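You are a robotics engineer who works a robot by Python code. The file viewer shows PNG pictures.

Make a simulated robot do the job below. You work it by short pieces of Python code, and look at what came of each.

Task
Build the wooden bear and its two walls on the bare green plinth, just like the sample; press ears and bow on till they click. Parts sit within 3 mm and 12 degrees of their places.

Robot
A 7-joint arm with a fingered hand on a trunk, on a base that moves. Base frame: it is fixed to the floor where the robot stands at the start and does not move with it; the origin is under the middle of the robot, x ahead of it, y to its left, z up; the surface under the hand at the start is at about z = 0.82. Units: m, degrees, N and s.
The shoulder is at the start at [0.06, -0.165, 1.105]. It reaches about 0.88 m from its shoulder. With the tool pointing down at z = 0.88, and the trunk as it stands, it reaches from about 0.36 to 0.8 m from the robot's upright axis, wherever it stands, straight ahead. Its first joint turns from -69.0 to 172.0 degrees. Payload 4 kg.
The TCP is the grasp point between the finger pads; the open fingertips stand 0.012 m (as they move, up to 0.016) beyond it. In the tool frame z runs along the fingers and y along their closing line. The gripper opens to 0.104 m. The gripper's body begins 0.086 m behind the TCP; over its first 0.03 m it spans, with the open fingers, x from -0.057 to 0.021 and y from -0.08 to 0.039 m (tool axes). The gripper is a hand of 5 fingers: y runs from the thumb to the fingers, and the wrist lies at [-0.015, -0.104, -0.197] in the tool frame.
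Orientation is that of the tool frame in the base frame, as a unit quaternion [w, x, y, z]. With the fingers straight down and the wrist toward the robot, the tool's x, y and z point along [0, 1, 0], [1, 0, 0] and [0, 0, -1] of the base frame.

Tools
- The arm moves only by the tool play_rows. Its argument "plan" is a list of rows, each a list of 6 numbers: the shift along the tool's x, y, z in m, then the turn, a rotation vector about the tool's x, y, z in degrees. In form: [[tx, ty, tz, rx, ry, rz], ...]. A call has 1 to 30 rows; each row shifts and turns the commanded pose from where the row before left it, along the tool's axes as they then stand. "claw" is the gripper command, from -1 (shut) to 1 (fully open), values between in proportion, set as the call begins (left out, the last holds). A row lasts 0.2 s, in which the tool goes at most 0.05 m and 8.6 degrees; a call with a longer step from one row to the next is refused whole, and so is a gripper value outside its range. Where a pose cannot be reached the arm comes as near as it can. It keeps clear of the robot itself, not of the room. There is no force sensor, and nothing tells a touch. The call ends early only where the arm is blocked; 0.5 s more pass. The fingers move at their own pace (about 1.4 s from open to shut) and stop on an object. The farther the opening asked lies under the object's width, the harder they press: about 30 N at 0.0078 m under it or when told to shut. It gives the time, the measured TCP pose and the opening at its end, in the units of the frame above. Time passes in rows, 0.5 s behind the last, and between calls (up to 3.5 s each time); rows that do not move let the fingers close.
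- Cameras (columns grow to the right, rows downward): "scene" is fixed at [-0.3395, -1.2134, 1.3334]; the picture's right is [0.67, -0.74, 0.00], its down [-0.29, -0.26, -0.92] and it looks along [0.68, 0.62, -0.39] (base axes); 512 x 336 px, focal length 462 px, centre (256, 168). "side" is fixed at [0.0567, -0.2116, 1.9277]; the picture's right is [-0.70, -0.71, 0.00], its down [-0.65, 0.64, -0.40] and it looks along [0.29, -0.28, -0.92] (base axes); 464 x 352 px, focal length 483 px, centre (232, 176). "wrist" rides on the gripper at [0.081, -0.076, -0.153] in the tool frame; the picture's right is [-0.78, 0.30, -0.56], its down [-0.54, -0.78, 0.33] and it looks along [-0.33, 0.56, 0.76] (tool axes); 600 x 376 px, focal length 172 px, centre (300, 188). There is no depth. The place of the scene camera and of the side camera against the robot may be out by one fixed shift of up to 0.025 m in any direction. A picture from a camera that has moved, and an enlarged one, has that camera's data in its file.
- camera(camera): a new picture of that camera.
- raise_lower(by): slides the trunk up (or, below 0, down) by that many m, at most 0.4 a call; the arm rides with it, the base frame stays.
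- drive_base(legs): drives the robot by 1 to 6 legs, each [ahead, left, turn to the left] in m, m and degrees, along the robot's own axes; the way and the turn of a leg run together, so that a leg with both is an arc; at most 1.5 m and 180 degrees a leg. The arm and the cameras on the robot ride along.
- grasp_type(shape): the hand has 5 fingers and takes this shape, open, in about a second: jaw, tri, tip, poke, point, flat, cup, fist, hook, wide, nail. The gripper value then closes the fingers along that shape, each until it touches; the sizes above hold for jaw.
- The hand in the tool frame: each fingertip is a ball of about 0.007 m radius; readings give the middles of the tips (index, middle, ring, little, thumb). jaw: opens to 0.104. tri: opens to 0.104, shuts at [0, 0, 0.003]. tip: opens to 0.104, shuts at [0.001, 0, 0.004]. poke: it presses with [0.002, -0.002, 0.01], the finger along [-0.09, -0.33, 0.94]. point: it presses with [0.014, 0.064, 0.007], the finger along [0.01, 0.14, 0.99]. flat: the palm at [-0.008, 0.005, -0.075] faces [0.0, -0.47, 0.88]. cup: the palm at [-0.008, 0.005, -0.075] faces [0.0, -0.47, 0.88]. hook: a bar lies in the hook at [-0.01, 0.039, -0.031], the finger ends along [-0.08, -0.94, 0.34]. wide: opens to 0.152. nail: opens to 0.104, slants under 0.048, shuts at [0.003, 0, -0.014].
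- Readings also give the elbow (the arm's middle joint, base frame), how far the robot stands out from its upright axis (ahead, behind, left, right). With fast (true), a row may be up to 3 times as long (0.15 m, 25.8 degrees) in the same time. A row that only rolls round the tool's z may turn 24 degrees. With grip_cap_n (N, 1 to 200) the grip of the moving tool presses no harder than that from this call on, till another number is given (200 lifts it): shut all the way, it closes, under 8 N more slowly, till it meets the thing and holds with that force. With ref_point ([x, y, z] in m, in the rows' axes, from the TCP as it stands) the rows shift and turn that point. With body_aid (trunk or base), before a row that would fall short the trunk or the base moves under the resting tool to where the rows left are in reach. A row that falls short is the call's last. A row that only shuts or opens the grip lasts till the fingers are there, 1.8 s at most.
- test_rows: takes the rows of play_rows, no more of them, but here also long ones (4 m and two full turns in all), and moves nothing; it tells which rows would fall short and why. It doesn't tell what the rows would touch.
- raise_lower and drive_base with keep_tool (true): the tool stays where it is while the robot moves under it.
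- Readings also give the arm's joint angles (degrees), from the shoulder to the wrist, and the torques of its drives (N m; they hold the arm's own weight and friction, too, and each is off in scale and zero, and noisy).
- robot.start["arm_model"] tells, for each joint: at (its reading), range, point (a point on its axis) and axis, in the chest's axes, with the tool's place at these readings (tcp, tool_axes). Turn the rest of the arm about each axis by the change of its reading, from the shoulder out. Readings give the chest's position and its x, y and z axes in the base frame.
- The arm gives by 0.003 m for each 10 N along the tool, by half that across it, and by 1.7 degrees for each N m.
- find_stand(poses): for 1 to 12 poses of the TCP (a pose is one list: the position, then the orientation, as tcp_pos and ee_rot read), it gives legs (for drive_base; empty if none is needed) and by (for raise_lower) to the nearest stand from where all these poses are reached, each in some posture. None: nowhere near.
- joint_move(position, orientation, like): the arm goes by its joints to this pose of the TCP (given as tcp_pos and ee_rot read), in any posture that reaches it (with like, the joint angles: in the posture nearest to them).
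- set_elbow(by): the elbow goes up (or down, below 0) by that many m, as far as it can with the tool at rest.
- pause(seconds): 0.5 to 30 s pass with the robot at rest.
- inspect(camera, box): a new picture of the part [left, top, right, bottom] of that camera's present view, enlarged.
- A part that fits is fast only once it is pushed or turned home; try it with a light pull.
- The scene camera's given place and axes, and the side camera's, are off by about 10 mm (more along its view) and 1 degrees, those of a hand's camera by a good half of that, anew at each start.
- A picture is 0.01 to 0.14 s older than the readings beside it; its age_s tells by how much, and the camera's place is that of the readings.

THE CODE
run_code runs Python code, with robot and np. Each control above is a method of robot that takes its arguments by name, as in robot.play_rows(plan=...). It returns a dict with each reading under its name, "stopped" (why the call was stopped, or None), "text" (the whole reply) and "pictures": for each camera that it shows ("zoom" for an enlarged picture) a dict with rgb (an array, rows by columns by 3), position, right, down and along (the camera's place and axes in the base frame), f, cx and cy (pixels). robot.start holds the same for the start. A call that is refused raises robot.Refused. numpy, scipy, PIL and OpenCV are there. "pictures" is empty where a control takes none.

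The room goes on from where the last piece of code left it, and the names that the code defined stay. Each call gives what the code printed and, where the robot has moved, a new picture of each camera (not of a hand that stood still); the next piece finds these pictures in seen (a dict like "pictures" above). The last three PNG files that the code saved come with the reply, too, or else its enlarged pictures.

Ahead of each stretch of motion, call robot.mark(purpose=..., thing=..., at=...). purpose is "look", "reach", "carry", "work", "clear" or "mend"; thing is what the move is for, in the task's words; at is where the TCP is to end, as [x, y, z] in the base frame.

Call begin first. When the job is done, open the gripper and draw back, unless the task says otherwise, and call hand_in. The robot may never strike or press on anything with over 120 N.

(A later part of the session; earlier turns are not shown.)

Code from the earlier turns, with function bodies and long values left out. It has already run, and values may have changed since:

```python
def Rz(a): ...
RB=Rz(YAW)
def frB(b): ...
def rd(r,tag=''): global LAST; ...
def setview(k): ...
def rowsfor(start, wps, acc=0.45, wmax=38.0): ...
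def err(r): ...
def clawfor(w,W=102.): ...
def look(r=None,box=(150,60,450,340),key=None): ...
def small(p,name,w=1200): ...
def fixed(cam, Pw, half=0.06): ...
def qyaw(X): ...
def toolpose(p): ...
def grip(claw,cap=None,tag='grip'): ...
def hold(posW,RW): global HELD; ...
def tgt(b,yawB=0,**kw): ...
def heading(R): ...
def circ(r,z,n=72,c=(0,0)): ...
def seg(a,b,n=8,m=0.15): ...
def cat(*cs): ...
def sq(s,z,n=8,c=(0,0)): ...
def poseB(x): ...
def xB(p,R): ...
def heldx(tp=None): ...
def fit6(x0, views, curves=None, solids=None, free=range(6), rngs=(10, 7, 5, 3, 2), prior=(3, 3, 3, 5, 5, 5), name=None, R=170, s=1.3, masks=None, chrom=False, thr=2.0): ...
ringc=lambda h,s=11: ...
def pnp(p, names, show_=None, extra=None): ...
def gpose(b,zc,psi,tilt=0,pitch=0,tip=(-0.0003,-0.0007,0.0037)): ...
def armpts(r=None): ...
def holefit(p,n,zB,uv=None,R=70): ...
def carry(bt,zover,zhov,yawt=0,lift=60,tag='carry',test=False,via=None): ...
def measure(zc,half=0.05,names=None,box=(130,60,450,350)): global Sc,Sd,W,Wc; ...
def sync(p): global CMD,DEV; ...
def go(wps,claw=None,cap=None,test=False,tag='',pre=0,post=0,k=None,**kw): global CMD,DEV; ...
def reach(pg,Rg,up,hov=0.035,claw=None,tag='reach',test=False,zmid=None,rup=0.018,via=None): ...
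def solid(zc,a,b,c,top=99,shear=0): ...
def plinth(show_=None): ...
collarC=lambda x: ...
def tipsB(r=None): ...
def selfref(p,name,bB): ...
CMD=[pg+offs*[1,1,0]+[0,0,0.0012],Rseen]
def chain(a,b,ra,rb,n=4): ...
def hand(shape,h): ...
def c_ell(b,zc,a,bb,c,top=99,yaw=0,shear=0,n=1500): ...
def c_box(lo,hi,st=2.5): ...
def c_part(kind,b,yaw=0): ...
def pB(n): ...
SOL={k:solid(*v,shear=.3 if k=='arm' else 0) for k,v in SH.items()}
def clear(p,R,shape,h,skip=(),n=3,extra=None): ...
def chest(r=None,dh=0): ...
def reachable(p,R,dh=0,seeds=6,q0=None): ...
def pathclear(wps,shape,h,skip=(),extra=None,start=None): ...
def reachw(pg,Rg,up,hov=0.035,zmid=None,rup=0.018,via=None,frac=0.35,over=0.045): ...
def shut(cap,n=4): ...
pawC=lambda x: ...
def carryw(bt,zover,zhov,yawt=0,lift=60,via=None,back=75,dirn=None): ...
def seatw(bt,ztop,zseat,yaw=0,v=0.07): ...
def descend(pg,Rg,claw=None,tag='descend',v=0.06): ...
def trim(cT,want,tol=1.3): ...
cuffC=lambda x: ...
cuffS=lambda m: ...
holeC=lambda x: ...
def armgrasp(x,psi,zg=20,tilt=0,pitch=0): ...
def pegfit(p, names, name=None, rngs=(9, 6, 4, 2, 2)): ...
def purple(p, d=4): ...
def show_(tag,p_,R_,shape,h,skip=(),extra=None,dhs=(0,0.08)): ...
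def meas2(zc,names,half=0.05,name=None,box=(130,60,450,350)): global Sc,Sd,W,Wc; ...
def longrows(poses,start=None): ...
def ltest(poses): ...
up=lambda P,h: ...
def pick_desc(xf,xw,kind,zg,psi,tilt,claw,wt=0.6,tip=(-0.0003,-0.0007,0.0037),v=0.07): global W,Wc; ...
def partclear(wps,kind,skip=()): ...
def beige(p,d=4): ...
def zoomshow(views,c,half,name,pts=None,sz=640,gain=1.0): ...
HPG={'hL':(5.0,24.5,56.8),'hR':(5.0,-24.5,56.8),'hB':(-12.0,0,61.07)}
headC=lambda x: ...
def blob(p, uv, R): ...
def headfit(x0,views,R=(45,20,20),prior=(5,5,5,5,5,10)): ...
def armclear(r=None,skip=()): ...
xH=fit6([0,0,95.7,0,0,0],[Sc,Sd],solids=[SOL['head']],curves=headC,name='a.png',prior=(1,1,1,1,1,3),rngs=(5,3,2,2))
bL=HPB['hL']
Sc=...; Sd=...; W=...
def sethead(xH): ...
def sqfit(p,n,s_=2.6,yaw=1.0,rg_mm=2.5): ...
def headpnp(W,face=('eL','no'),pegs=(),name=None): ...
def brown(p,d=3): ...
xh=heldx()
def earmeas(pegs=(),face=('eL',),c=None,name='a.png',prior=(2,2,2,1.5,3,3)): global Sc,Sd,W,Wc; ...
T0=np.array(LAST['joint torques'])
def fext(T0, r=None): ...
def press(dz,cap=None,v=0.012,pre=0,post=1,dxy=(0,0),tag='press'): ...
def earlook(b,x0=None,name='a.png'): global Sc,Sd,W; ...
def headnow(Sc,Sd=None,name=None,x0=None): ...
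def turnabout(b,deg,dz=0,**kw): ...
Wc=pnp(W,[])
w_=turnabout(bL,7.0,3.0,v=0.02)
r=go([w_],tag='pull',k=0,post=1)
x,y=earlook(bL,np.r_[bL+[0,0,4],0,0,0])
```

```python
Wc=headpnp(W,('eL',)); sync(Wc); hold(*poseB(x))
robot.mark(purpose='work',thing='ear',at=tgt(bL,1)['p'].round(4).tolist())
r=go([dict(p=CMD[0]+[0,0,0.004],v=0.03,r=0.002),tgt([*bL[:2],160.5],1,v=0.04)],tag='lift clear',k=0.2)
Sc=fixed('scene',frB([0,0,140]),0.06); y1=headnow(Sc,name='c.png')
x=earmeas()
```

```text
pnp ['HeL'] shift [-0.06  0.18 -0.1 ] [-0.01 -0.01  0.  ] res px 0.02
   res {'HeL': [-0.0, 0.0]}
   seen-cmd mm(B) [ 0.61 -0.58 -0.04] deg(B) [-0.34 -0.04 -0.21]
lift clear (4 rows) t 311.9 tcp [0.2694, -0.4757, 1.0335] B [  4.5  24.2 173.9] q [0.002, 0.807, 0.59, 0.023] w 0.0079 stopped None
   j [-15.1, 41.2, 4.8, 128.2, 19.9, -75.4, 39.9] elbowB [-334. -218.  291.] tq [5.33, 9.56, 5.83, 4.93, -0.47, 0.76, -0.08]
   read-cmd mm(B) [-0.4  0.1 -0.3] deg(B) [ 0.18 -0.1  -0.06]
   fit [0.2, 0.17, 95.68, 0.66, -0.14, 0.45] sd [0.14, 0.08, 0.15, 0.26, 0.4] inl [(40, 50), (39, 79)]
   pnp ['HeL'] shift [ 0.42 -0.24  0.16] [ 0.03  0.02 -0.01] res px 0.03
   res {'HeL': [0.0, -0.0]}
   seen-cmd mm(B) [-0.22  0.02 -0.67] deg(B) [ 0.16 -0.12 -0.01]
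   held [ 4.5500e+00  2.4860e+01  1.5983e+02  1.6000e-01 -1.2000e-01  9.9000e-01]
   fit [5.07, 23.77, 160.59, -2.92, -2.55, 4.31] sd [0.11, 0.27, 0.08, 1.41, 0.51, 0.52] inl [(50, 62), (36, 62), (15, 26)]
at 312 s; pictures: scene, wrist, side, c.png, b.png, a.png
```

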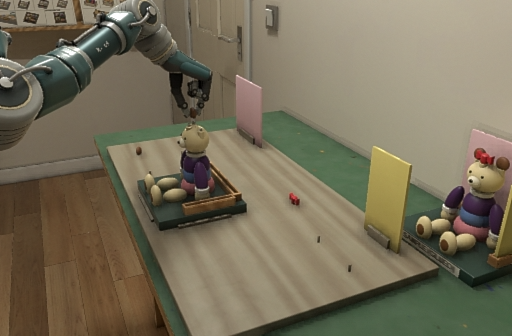

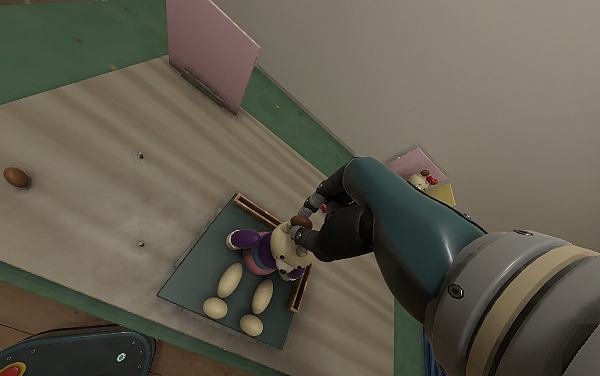

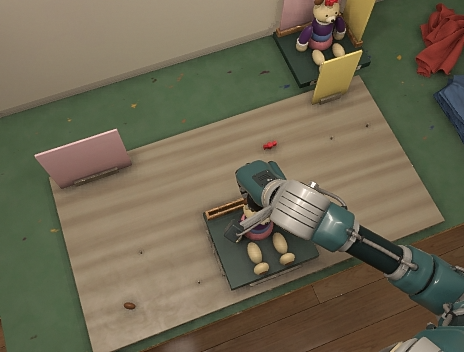

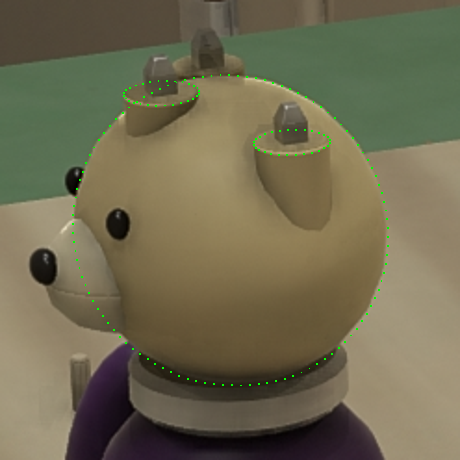

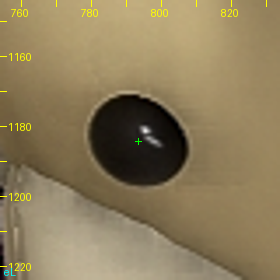

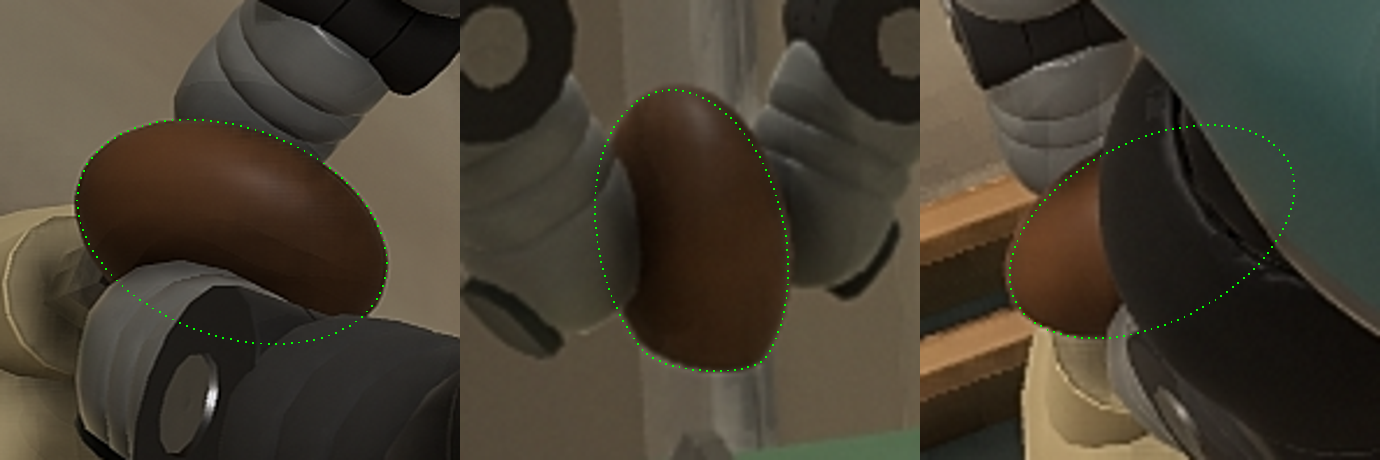

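```python
xs=fit6(xh if False else np.r_[4.7,24.6,160.3,0,-1,2],[Sc,Sd],solids=[SOL['ear']],free=[0,1,2,4,5],prior=(2,2,2,1,3,4),masks=[brown(Sc,4),brown(Sd,4)],rngs=(6,4,3,2,2),name='c.png')
x=xs.copy(); x[4]*=0.5; hold(*poseB(x)); bL=np.array([4.9,24.7,145.45])
r=go([tgt([*bL[:2],154],1,v=0.025,r=0.001),tgt([*bL[:2],146.0],1,v=0.013)],tag='thread',k=0.2); print('force',fext(T0))
x,y=earlook(bL,np.r_[bL+[0,0,0.8],0,0,1])
```

```text
fit [5.07, 24.59, 160.75, 0.0, -0.04, 4.26] sd [0.12, 0.07, 0.06, 0.64, 0.59] inl [(61, 63), (25, 27)]
thread (6 rows) t 313.3 tcp [0.2694, -0.4739, 1.0196] B [  3.8  25.8 160. ] q [0.002, 0.821, 0.57, 0.024] w 0.0081 stopped None
   j [-15.1, 39.0, 3.5, 126.9, 16.4, -75.1, 41.8] elbowB [-341. -206.  283.] tq [4.49, 9.55, 5.74, 4.38, -0.47, 0.34, -0.22]
   read-cmd mm(B) [-0.7  1.6  1.3] deg(B) [ 0.16 -0.02  0.41]
force [0.5 1.  0.6]
   fit [4.24, 27.21, 147.39, 20.35, 4.26, 10.88] sd [0.28, 1.1, 0.47, 7.07, 1.66, 0.67] inl [(46, 58), (22, 25)]
   fit [-0.03, 0.17, 95.75, 0.1, 0.05, 1.02] sd [0.06, 0.07] inl [(55, 82)]
   nose moved px [-0.72 -0.19]  ear over head seat 1.79
at 313 s; pictures: scene, wrist, side, a.png, c.png
```

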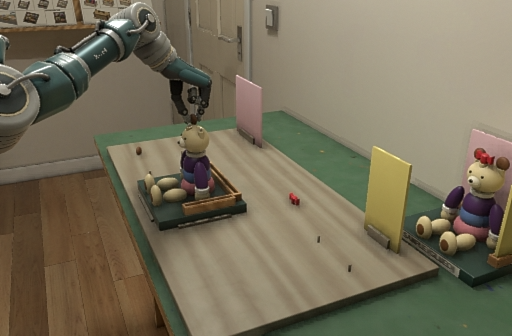

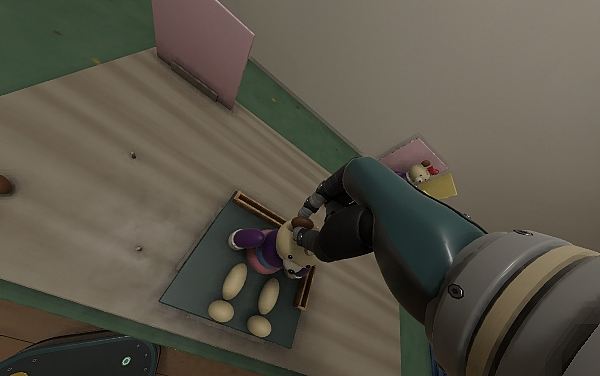

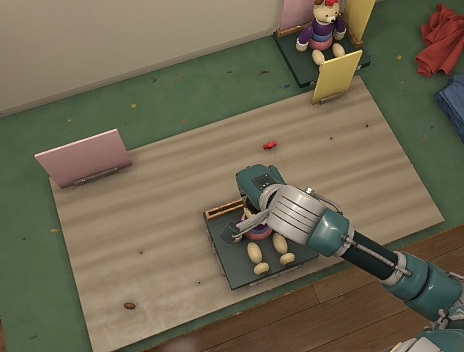

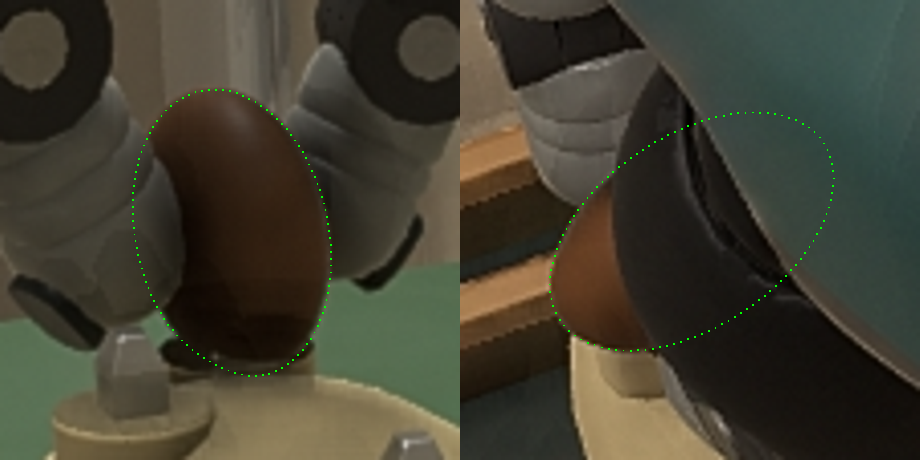

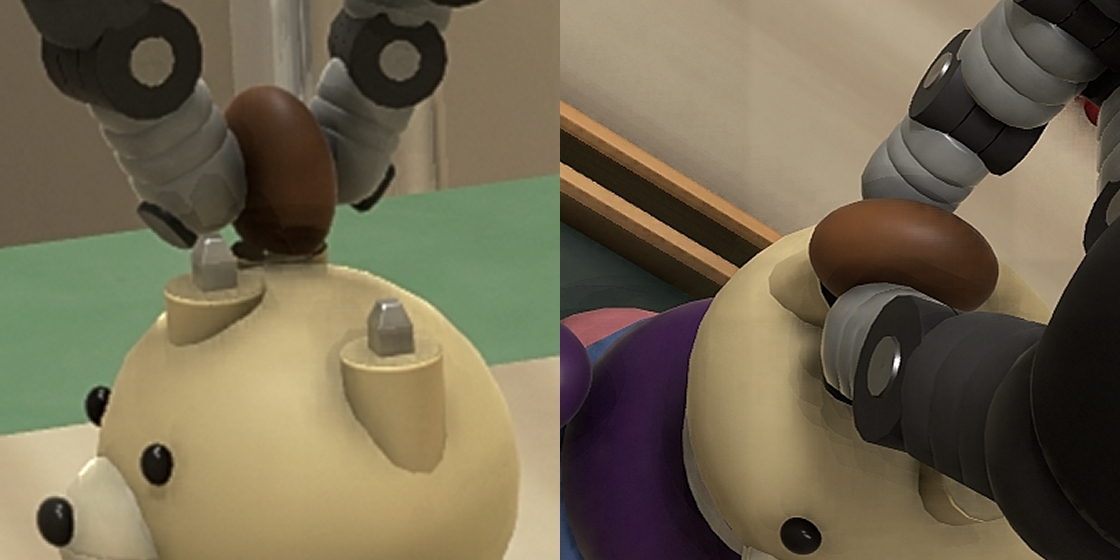

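```python
def earfit(x0,name='a.png',views=None):
    Wc=pnp(W,[])
    xs=fit6(x0,[Sc,Sd],solids=[SOL['ear']],free=[0,1,2,4,5],prior=(2,1,3,1.5,2,6),masks=[brown(Sc,4),brown(Sd,4)],rngs=(8,6,4,3,2,2),name=name)
    xw=fit6(xs,[Wc],solids=[SOL['ear']],free=[0,1,5],prior=(2,2,2,1.5,2,8),masks=[brown(Wc,10)]); return xs,xw
xs,xw=earfit(np.r_[bL+[0,0,1.3],0,0,8]); print((np.array(LAST['fingertips'])*1e3).round(1)[[0,4]].tolist())
r=press(0.5,dxy=(0.2,-0.9),tag='trim',post=0); print('force',fext(T0),(np.array(r['fingertips'])*1e3).round(1)[[0,4]].tolist())
W=look(); Sc=fixed('scene',frB([0,0,140]),0.06); Sd=fixed('side',frB([0,0,150]),0.05)
xs,xw=earfit(np.r_[bL+[0,0,0.5],0,0,4],'b.png')
```

```text
pnp [] shift [0. 0. 0.] [0. 0. 0.] res px None
   fit [4.73, 23.93, 146.91, 0.0, 1.03, 10.78] sd [0.2, 0.08, 0.08, 1.02, 0.54] inl [(52, 58), (23, 25)]
   fit [4.04, 23.88, 146.91, 0.0, 1.03, 9.04] sd [0.03, 0.04, 0.36] inl [(66, 69)]
[[1.5, 11.5, 4.3], [-1.6, -11.3, 3.6]]
trim (1 rows) t 313.7 tcp [0.2696, -0.4751, 1.0179] B [  4.5  24.8 158.3] q [0.0, 0.821, 0.571, 0.022] w 0.0081 stopped None
   j [-15.2, 39.1, 3.7, 126.7, 16.6, -74.8, 41.6] elbowB [-339. -206.  282.] tq [4.38, 10.72, 5.87, 3.77, -0.51, 0.14, -0.27]
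   read-cmd mm(B) [-0.2  1.5  0.1] deg(B) [0.09 0.3  0.51]
force [0.4 2.  1.3] [[1.5, 11.5, 4.3], [-1.0, -12.5, 2.2]]
   pnp [] shift [0. 0. 0.] [0. 0. 0.] res px None
   fit [5.02, 23.51, 145.77, 0.0, 0.48, 8.66] sd [0.15, 0.08, 0.07, 0.7, 0.54] inl [(56, 60), (23, 26)]
   fit [4.48, 23.99, 145.77, 0.0, 0.48, 8.11] sd [0.03, 0.04, 0.45] inl [(60, 66)]
at 314 s; pictures: scene, wrist, side, a.png, b.png
```

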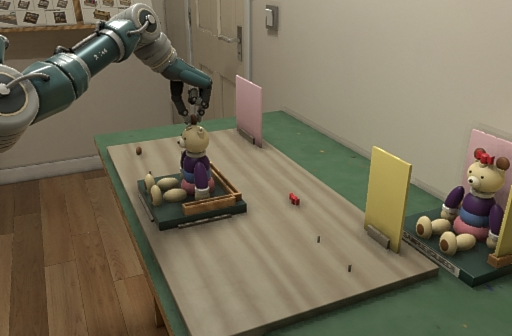

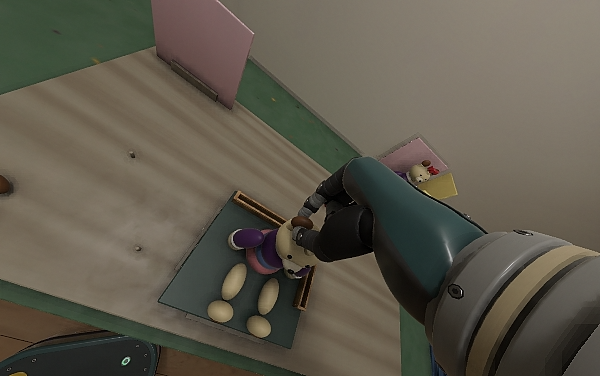

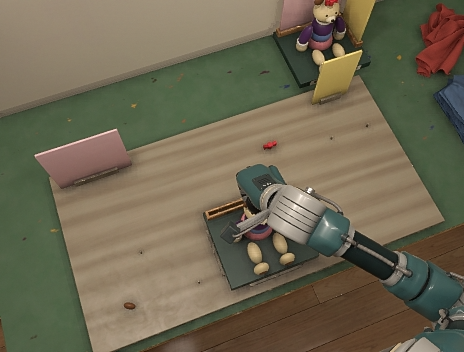

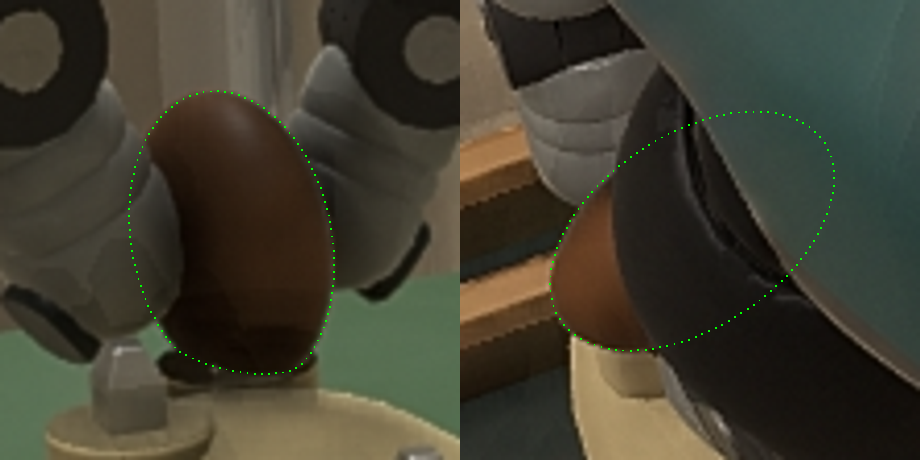

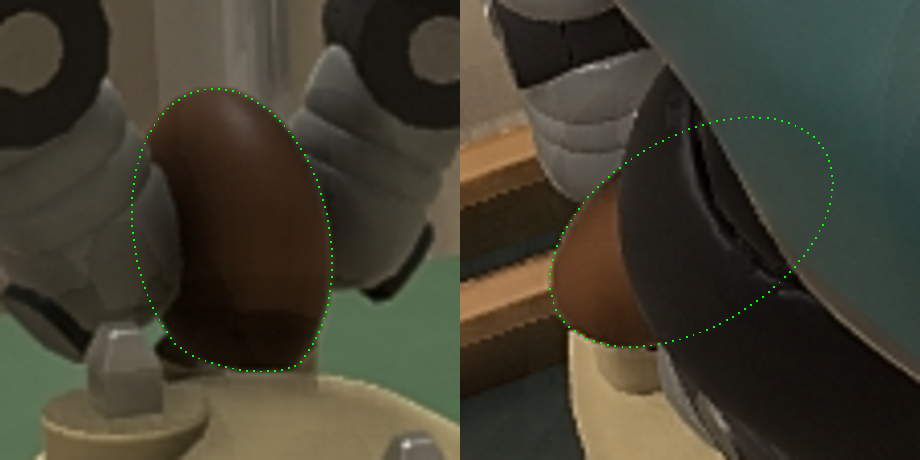

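```python
r=go([turnabout(bL,-6.5,0,v=0.02)],tag='square',k=0)
r=grip(clawfor(28))
W=look(); Sc=fixed('scene',frB([0,0,140]),0.06); Sd=fixed('side',frB([0,0,150]),0.05)
xs,xw=earfit(np.r_[bL+[0,0,0.3],0,0,2],'a.png'); y1=headnow(Sc,name='b.png')
zoomshow([Sc,W],frB(bL+[0,0,5]),0.025,'c.png',None,sz=560,gain=1.5)
```

```text
square (3 rows) t 314.7 tcp [0.2697, -0.4752, 1.018] B [  4.6  24.7 158.4] q [0.005, 0.853, 0.521, 0.021] w 0.0081 stopped None
   j [-13.2, 36.0, 2.2, 127.1, 10.6, -80.0, 46.3] elbowB [-342. -189.  269.] tq [4.51, 9.28, 4.83, 4.36, -0.62, -0.13, -0.16]
   read-cmd mm(B) [0.1 1.4 0.2] deg(B) [-0.22  0.01  0.19]
grip t 316.4 tcp [0.2689, -0.4764, 1.0176] B [  4.3  23.3 158. ] q [0.005, 0.854, 0.52, 0.021] w 0.0268 stopped None
   j [-13.4, 35.9, 2.2, 127.3, 10.4, -80.0, 46.4] elbowB [-342. -189.  268.] tq [5.63, 9.5, 4.91, 5.02, -0.48, 0.55, -0.1]
   read-cmd mm(B) [-0.2 -0.  -0.2] deg(B) [-0.21  0.01  0.03]
   tips [[0.2, 22.2, 4.3], [-8.6, -4.2, -48.2], [-25.1, -8.1, -56.7], [-37.4, -8.0, -63.1], [-1.2, -23.0, 3.2]]
   pnp [] shift [0. 0. 0.] [0. 0. 0.] res px None
   fit [5.03, 24.58, 145.29, 0.0, 0.48, 7.27] sd [0.1, 0.1, 0.08, 0.56, 0.38] inl [(73, 76), (15, 18)]
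   fit [4.99, 25.0, 145.29, 0.0, 0.48, 7.12] sd [0.02, 0.03, 0.22] inl [(89, 90)]
   fit [0.18, 0.17, 95.56, 0.72, -0.53, 0.09] sd [0.12, 0.09, 0.15, 0.19, 0.35] inl [(35, 50), (45, 80)]
at 316 s; pictures: scene, wrist, side, a.png, b.png, c.png
```

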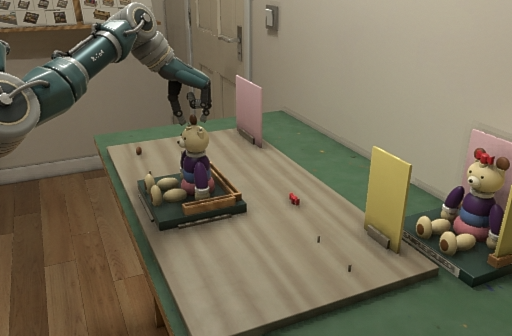

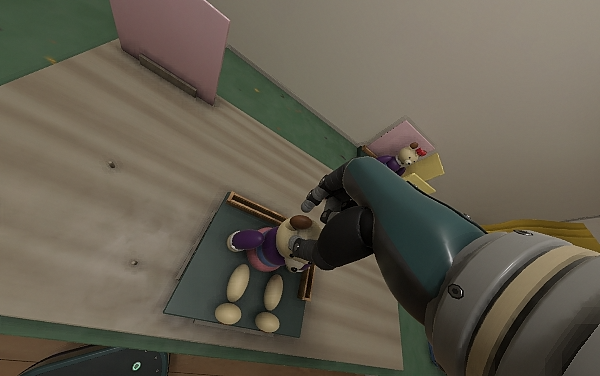

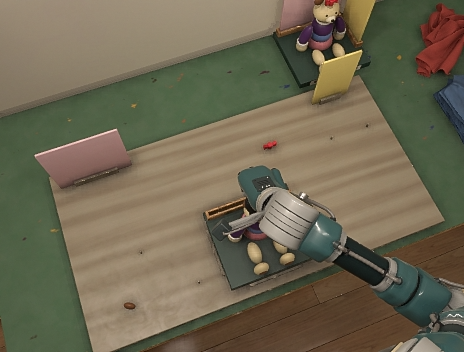

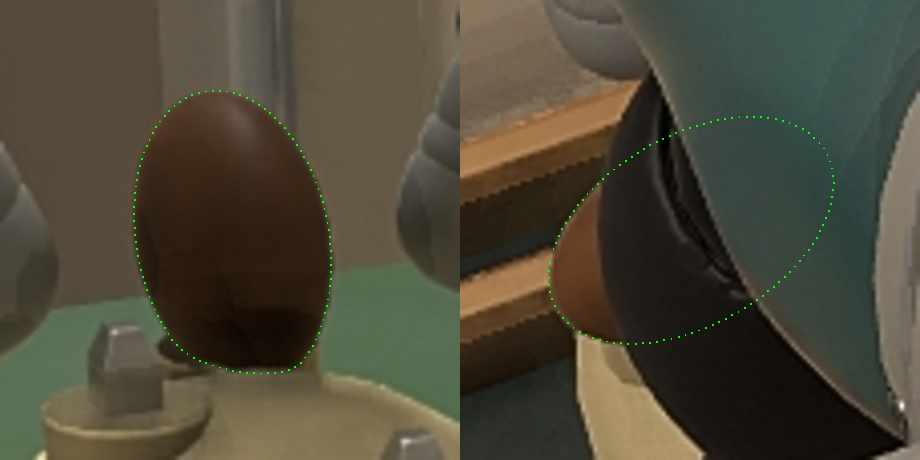

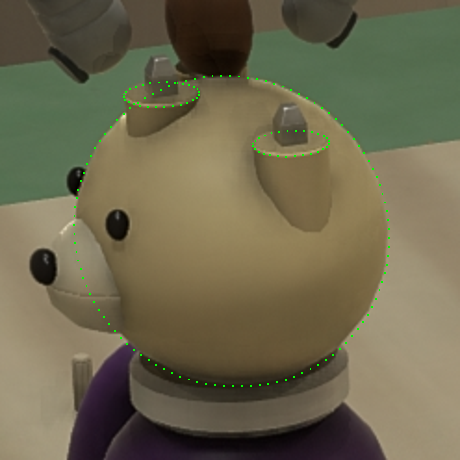

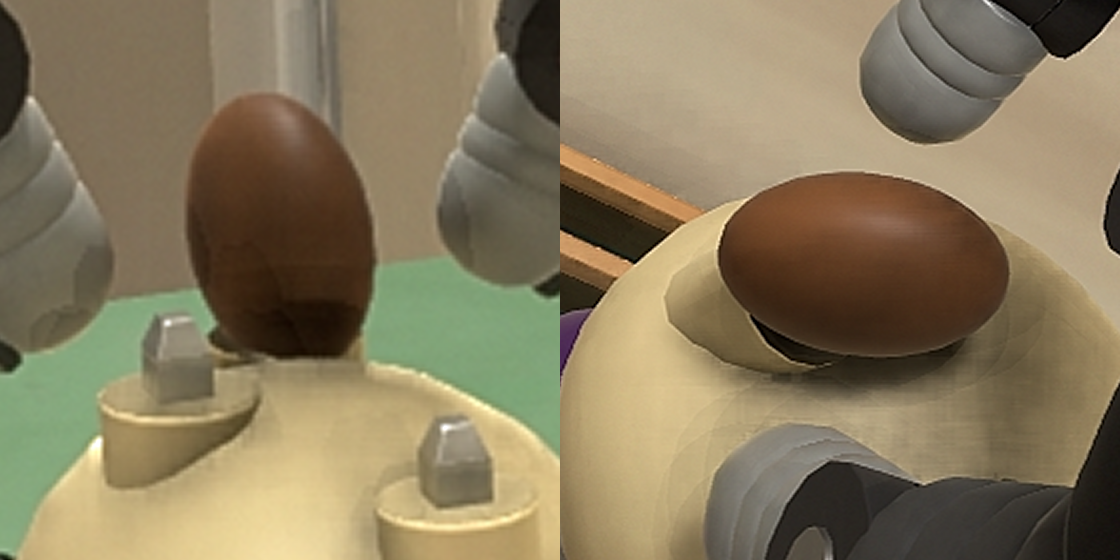

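```python
Wc=pnp(W,[]); sync(Wc); print(heading(CMD[1]))
w_=turnabout(bL,-heading(CMD[1])-1.0,0.3,v=0.02); w_['p']=w_['p']+RB@np.array([1.1e-3,1.1e-3,0])
r=go([w_],tag='square',k=0,post=2,claw=-1,cap=5); print('force',fext(T0),(np.array(r['fingertips'])*1e3).round(1)[[0,4]].tolist())
W=look(); Sc=fixed('scene',frB([0,0,140]),0.06); Sd=fixed('side',frB([0,0,150]),0.05)
xs,xw=earfit(np.r_[bL+[0,0,0.3],0,0,2],'a.png'); y1=headnow(Sc,name='b.png')
```

```text
pnp [] shift [0. 0. 0.] [0. 0. 0.] res px None
   seen-cmd mm(B) [ 0.    0.32 -0.34] deg(B) [-0.19  0.05  0.09]
-4.3371857769745095
square (5 rows) t 317.9 tcp [0.2714, -0.4764, 1.017] B [  6.6  24.3 157.4] q [0.002, 0.838, 0.545, 0.021] w 0.0055 stopped None
   j [-13.8, 37.4, 2.8, 126.8, 13.6, -77.7, 43.9] elbowB [-339. -197.  276.] tq [5.83, 8.98, 5.51, 5.35, -0.49, 0.62, -0.11]
   read-cmd mm(B) [ 0.9 -0.4 -0.8] deg(B) [0.12 0.19 0.01]
force [ 0.6 -0.1 -1.3] [[1.2, 10.1, 5.2], [-0.6, -13.9, 2.9]]
   pnp [] shift [0. 0. 0.] [0. 0. 0.] res px None
   fit [4.55, 24.14, 145.96, 0.0, 0.91, 10.21] sd [0.16, 0.08, 0.07, 0.85, 0.54] inl [(54, 58), (17, 19)]
   fit [4.33, 24.31, 145.96, 0.0, 0.91, 9.15] sd [0.03, 0.04, 0.29] inl [(68, 72)]
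   fit [-0.1, 0.17, 96.12, 1.85, -0.23, 2.2] sd [0.14, 0.11, 0.18, 0.18, 0.4] inl [(39, 52), (46, 83)]
at 318 s; pictures: scene, wrist, side, a.png, b.png
```

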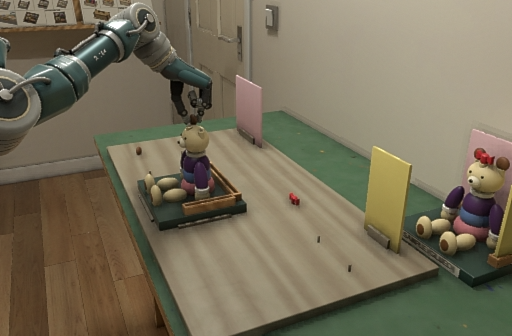

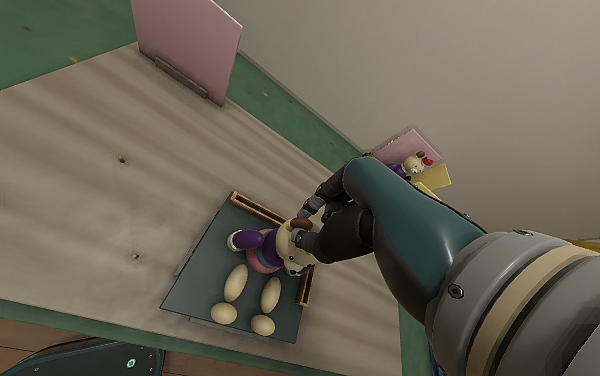

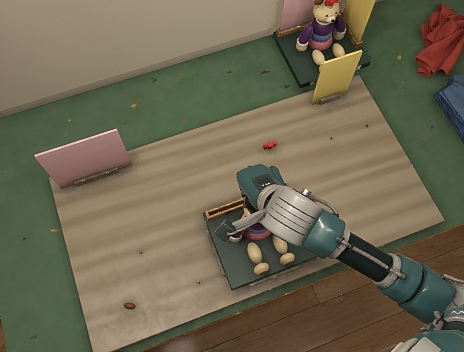

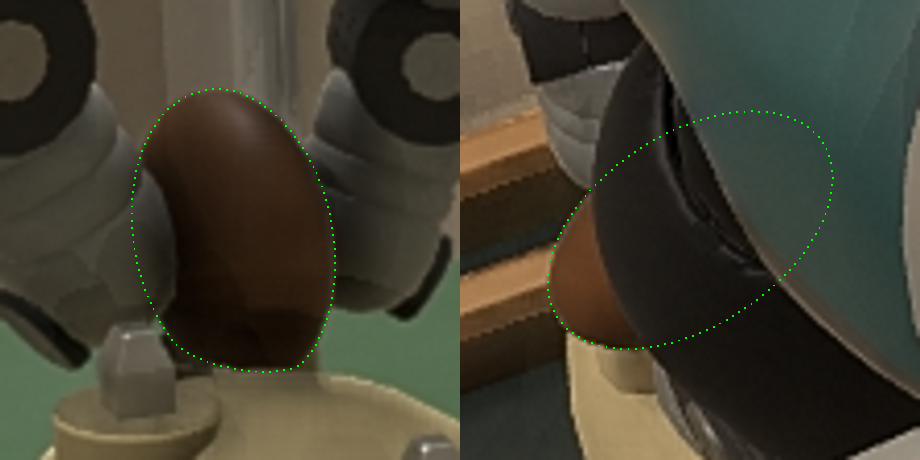

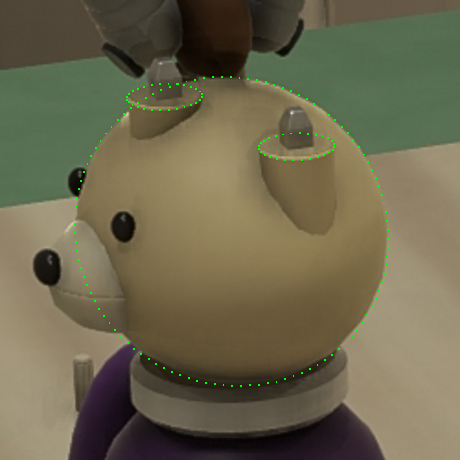

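```python
def relstate(xs,y1,key):
    t,Rp=poseB(y1); q=Rp.T@(frB(xs[:3])-t)*1e3; print('   in head frame',q.round(2),'nominal',np.array(HPG[key])-[0,0,7],'rel yaw',round(xs[5]-y1[5],1))
relstate(xs,y1,'hL')
r=press(-2.0,dxy=(0.3,0),tag='pull',v=0.01); print('force',fext(T0),(np.array(r['fingertips'])*1e3).round(1)[[0,4]].tolist())
W=look(); Sc=fixed('scene',frB([0,0,140]),0.06); Sd=fixed('side',frB([0,0,150]),0.05)
xs,xw=earfit(np.r_[xs[:3]+[0,0,1.5],0,0,8],'a.png'); y1=headnow(Sc,name='b.png',x0=np.r_[y1[:2],y1[2]+0.7,y1[3:]]); relstate(xs,y1,'hL')
zoomshow([Sc,W],frB(bL+[0,0,-15]),0.045,'c.png',None,sz=600,gain=1.5)
```

```text
in head frame [ 5.82 25.36 49.02] nominal [ 5.  24.5 49.8] rel yaw 8.0
pull (3 rows) t 318.8 tcp [0.2686, -0.4755, 1.02] B [  3.7  24.  160.4] q [0.002, 0.838, 0.546, 0.021] w 0.0059 stopped None
   j [-13.8, 37.5, 3.0, 127.0, 13.7, -78.0, 43.9] elbowB [-340. -199.  274.] tq [6.54, 10.46, 5.47, 5.08, -0.36, 0.7, -0.17]
   read-cmd mm(B) [-2.3 -0.7  0.2] deg(B) [0.12 0.19 0.11]
force [ 0.1 -0.3 -0.9] [[2.3, 10.5, 5.1], [-0.6, -13.9, 2.9]]
   pnp [] shift [0. 0. 0.] [0. 0. 0.] res px None
   fit [3.69, 24.18, 147.12, 0.0, 0.47, 11.78] sd [0.13, 0.07, 0.07, 0.71, 0.49] inl [(56, 60), (19, 20)]
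   fit [2.85, 23.94, 147.12, 0.0, 0.47, 11.67] sd [0.03, 0.04, 0.36] inl [(56, 71)]
   fit [-0.03, 0.17, 97.83, 2.57, -0.93, 5.35] sd [0.14, 0.13, 0.22, 0.21, 0.39] inl [(43, 54), (53, 80)]
   in head frame [ 6.94 25.66 48.1 ] nominal [ 5.  24.5 49.8] rel yaw 6.4
at 319 s; pictures: scene, wrist, side, a.png, b.png, c.png
```

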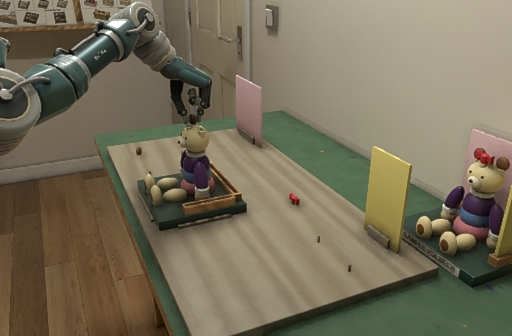

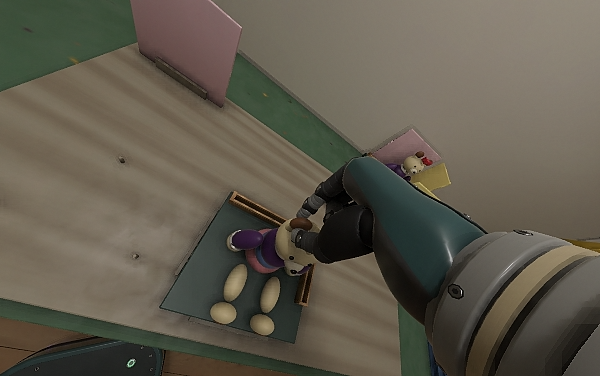

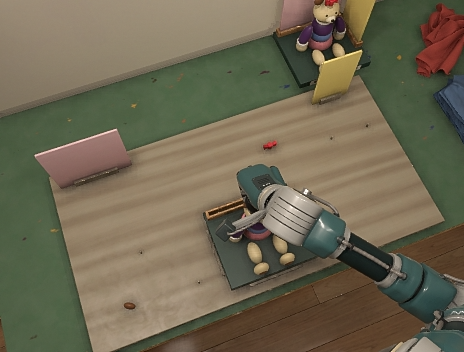

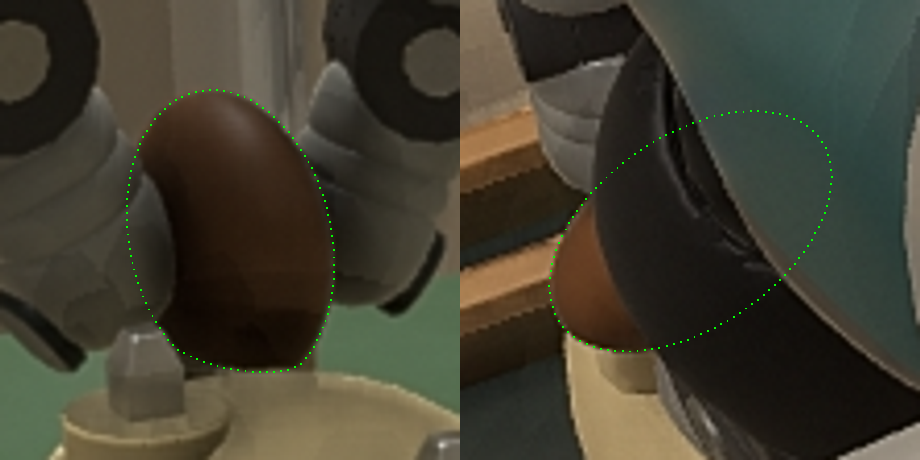

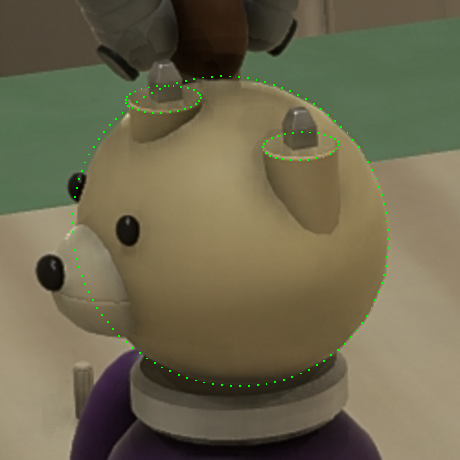

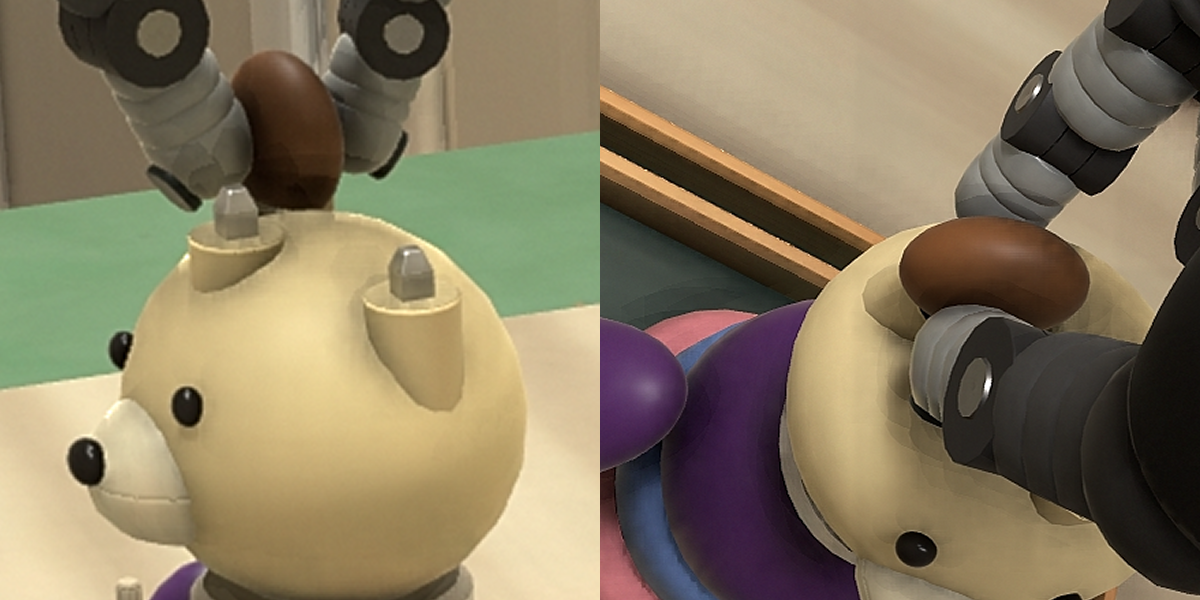

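```python
w_=turnabout(bL,-6.0,1.8,v=0.015); w_['p']=w_['p']+RB@np.array([1.0e-3,0.2e-3,0])
r=go([w_],tag='pull',k=0,post=1); print('force',fext(T0),(np.array(r['fingertips'])*1e3).round(1)[[0,4]].tolist())
W=look(); Sc=fixed('scene',frB([0,0,140]),0.06); Sd=fixed('side',frB([0,0,150]),0.05)
xs,xw=earfit(np.r_[5,24.4,149,0,0,5],'a.png'); y1=headnow(Sc,name='b.png',x0=np.r_[0,0.17,97.5,1,0,1]); relstate(xs,y1,'hL')
zoomshow([Sc,W],frB(bL+[0,0,-15]),0.045,'c.png',None,sz=600,gain=1.5)
```

```text
pull (4 rows) t 319.7 tcp [0.2727, -0.478, 1.0208] B [  8.4  23.3 161.2] q [0.005, 0.866, 0.5, 0.023] w 0.0058 stopped None
   j [-11.9, 34.8, 1.7, 127.1, 8.6, -82.2, 47.9] elbowB [-337. -180.  263.] tq [6.23, 9.4, 5.06, 5.45, -0.55, 0.62, -0.02]
   read-cmd mm(B) [ 1.5 -1.5 -0.8] deg(B) [ 0.2  -0.14 -0.06]
force [ 0.6 -0.3 -1.4] [[2.3, 10.5, 5.1], [-0.1, -15.2, 2.6]]
   pnp [] shift [0. 0. 0.] [0. 0. 0.] res px None
   fit [6.25, 24.4, 148.94, 0.0, 0.18, 6.6] sd [0.24, 0.59, 0.21, 0.8, 0.75] inl [(56, 62), (0, 0)]
   fit [6.07, 23.81, 148.94, 0.0, 0.18, 6.07] sd [0.03, 0.04, 0.31] inl [(65, 72)]
   fit [-0.09, 0.17, 99.13, 1.01, 0.85, -2.11] sd [0.14, 0.1, 0.16, 0.19, 0.45] inl [(37, 53), (46, 80)]
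   in head frame [ 4.68 25.29 49.47] nominal [ 5.  24.5 49.8] rel yaw 8.7
at 320 s; pictures: scene, wrist, side, a.png, b.png, c.png
```

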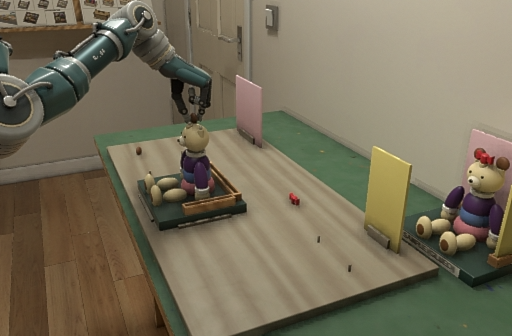

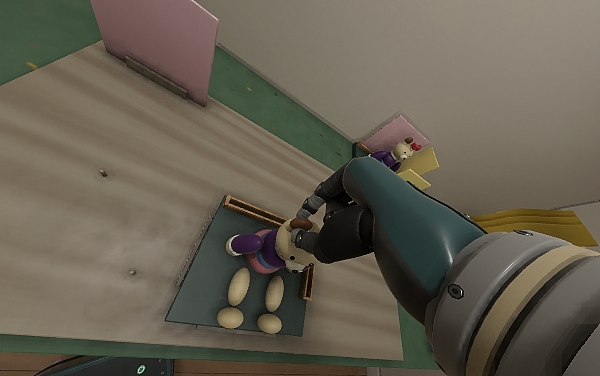

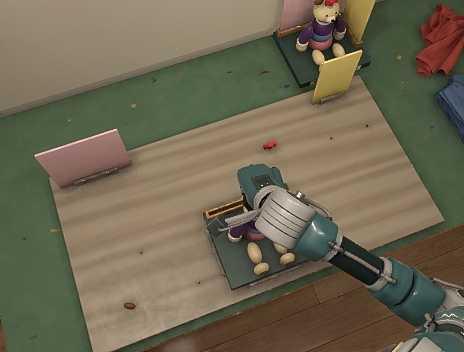

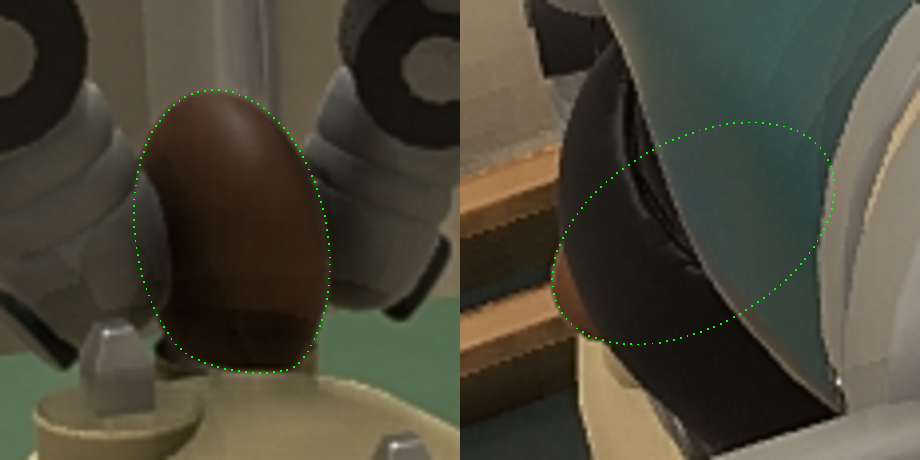

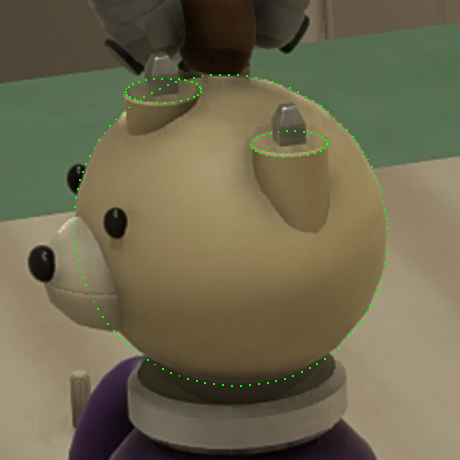

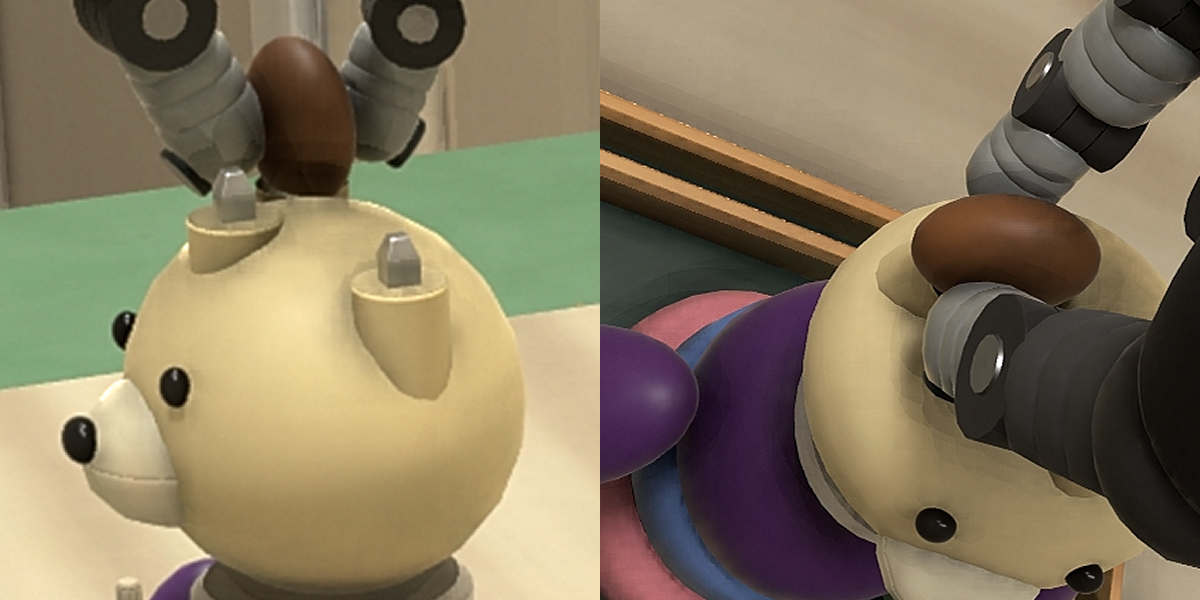

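```python
e0=(xs.copy(),y1.copy())
w_=turnabout(np.r_[xs[:2],149],-7.0,0,v=0.015); w_['p']=w_['p']+RB@np.array([-0.6e-3,0.3e-3,0])
r=go([w_],tag='twist',k=0,post=1); print('force',fext(T0),(np.array(r['fingertips'])*1e3).round(1)[[0,4]].tolist(),heading(CMD[1]))
W=look(); Sc=fixed('scene',frB([0,0,140]),0.06); Sd=fixed('side',frB([0,0,150]),0.05)
xs,xw=earfit(np.r_[5.5,24.4,149,0,0,3],'a.png'); y1=headnow(Sc,name='b.png',x0=np.r_[0,0.17,97.5,1,0,-1]); relstate(xs,y1,'hL')
zoomshow([Sc,W],frB(bL+[0,0,-15]),0.045,'c.png',None,sz=600,gain=1.5)
```

```text
twist (5 rows) t 320.8 tcp [0.2716, -0.4753, 1.0213] B [  6.4  25.4 161.7] q [0.003, 0.894, 0.447, 0.022] w 0.005 stopped None
   j [-9.8, 31.8, 0.3, 127.2, 3.4, -87.4, 52.2] elbowB [-335. -167.  252.] tq [6.72, 8.51, 4.32, 5.79, -0.44, 0.62, -0.03]
   read-cmd mm(B) [-0.1  0.3 -0.3] deg(B) [0.38 0.17 0.07]
force [ 1.5 -1.1 -2. ] [[2.3, 10.5, 5.1], [-1.1, -13.6, 3.3]] -13.999999999999984
   pnp [] shift [0. 0. 0.] [0. 0. 0.] res px None
   fit [5.19, 24.53, 149.39, 0.0, -0.61, 4.19] sd [0.26, 0.66, 0.23, 0.9, 0.83] inl [(59, 73), (0, 0)]
   fit [4.52, 25.41, 149.39, 0.0, -0.61, 3.85] sd [0.02, 0.04, 0.27] inl [(68, 72)]
   fit [-1.35, 0.17, 99.9, 3.5, 0.63, -6.88] sd [0.16, 0.12, 0.26, 0.25, 0.38] inl [(29, 43), (46, 60)]
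   in head frame [ 2.69 27.87 47.98] nominal [ 5.  24.5 49.8] rel yaw 11.1
at 321 s; pictures: scene, wrist, side, a.png, b.png, c.png
```

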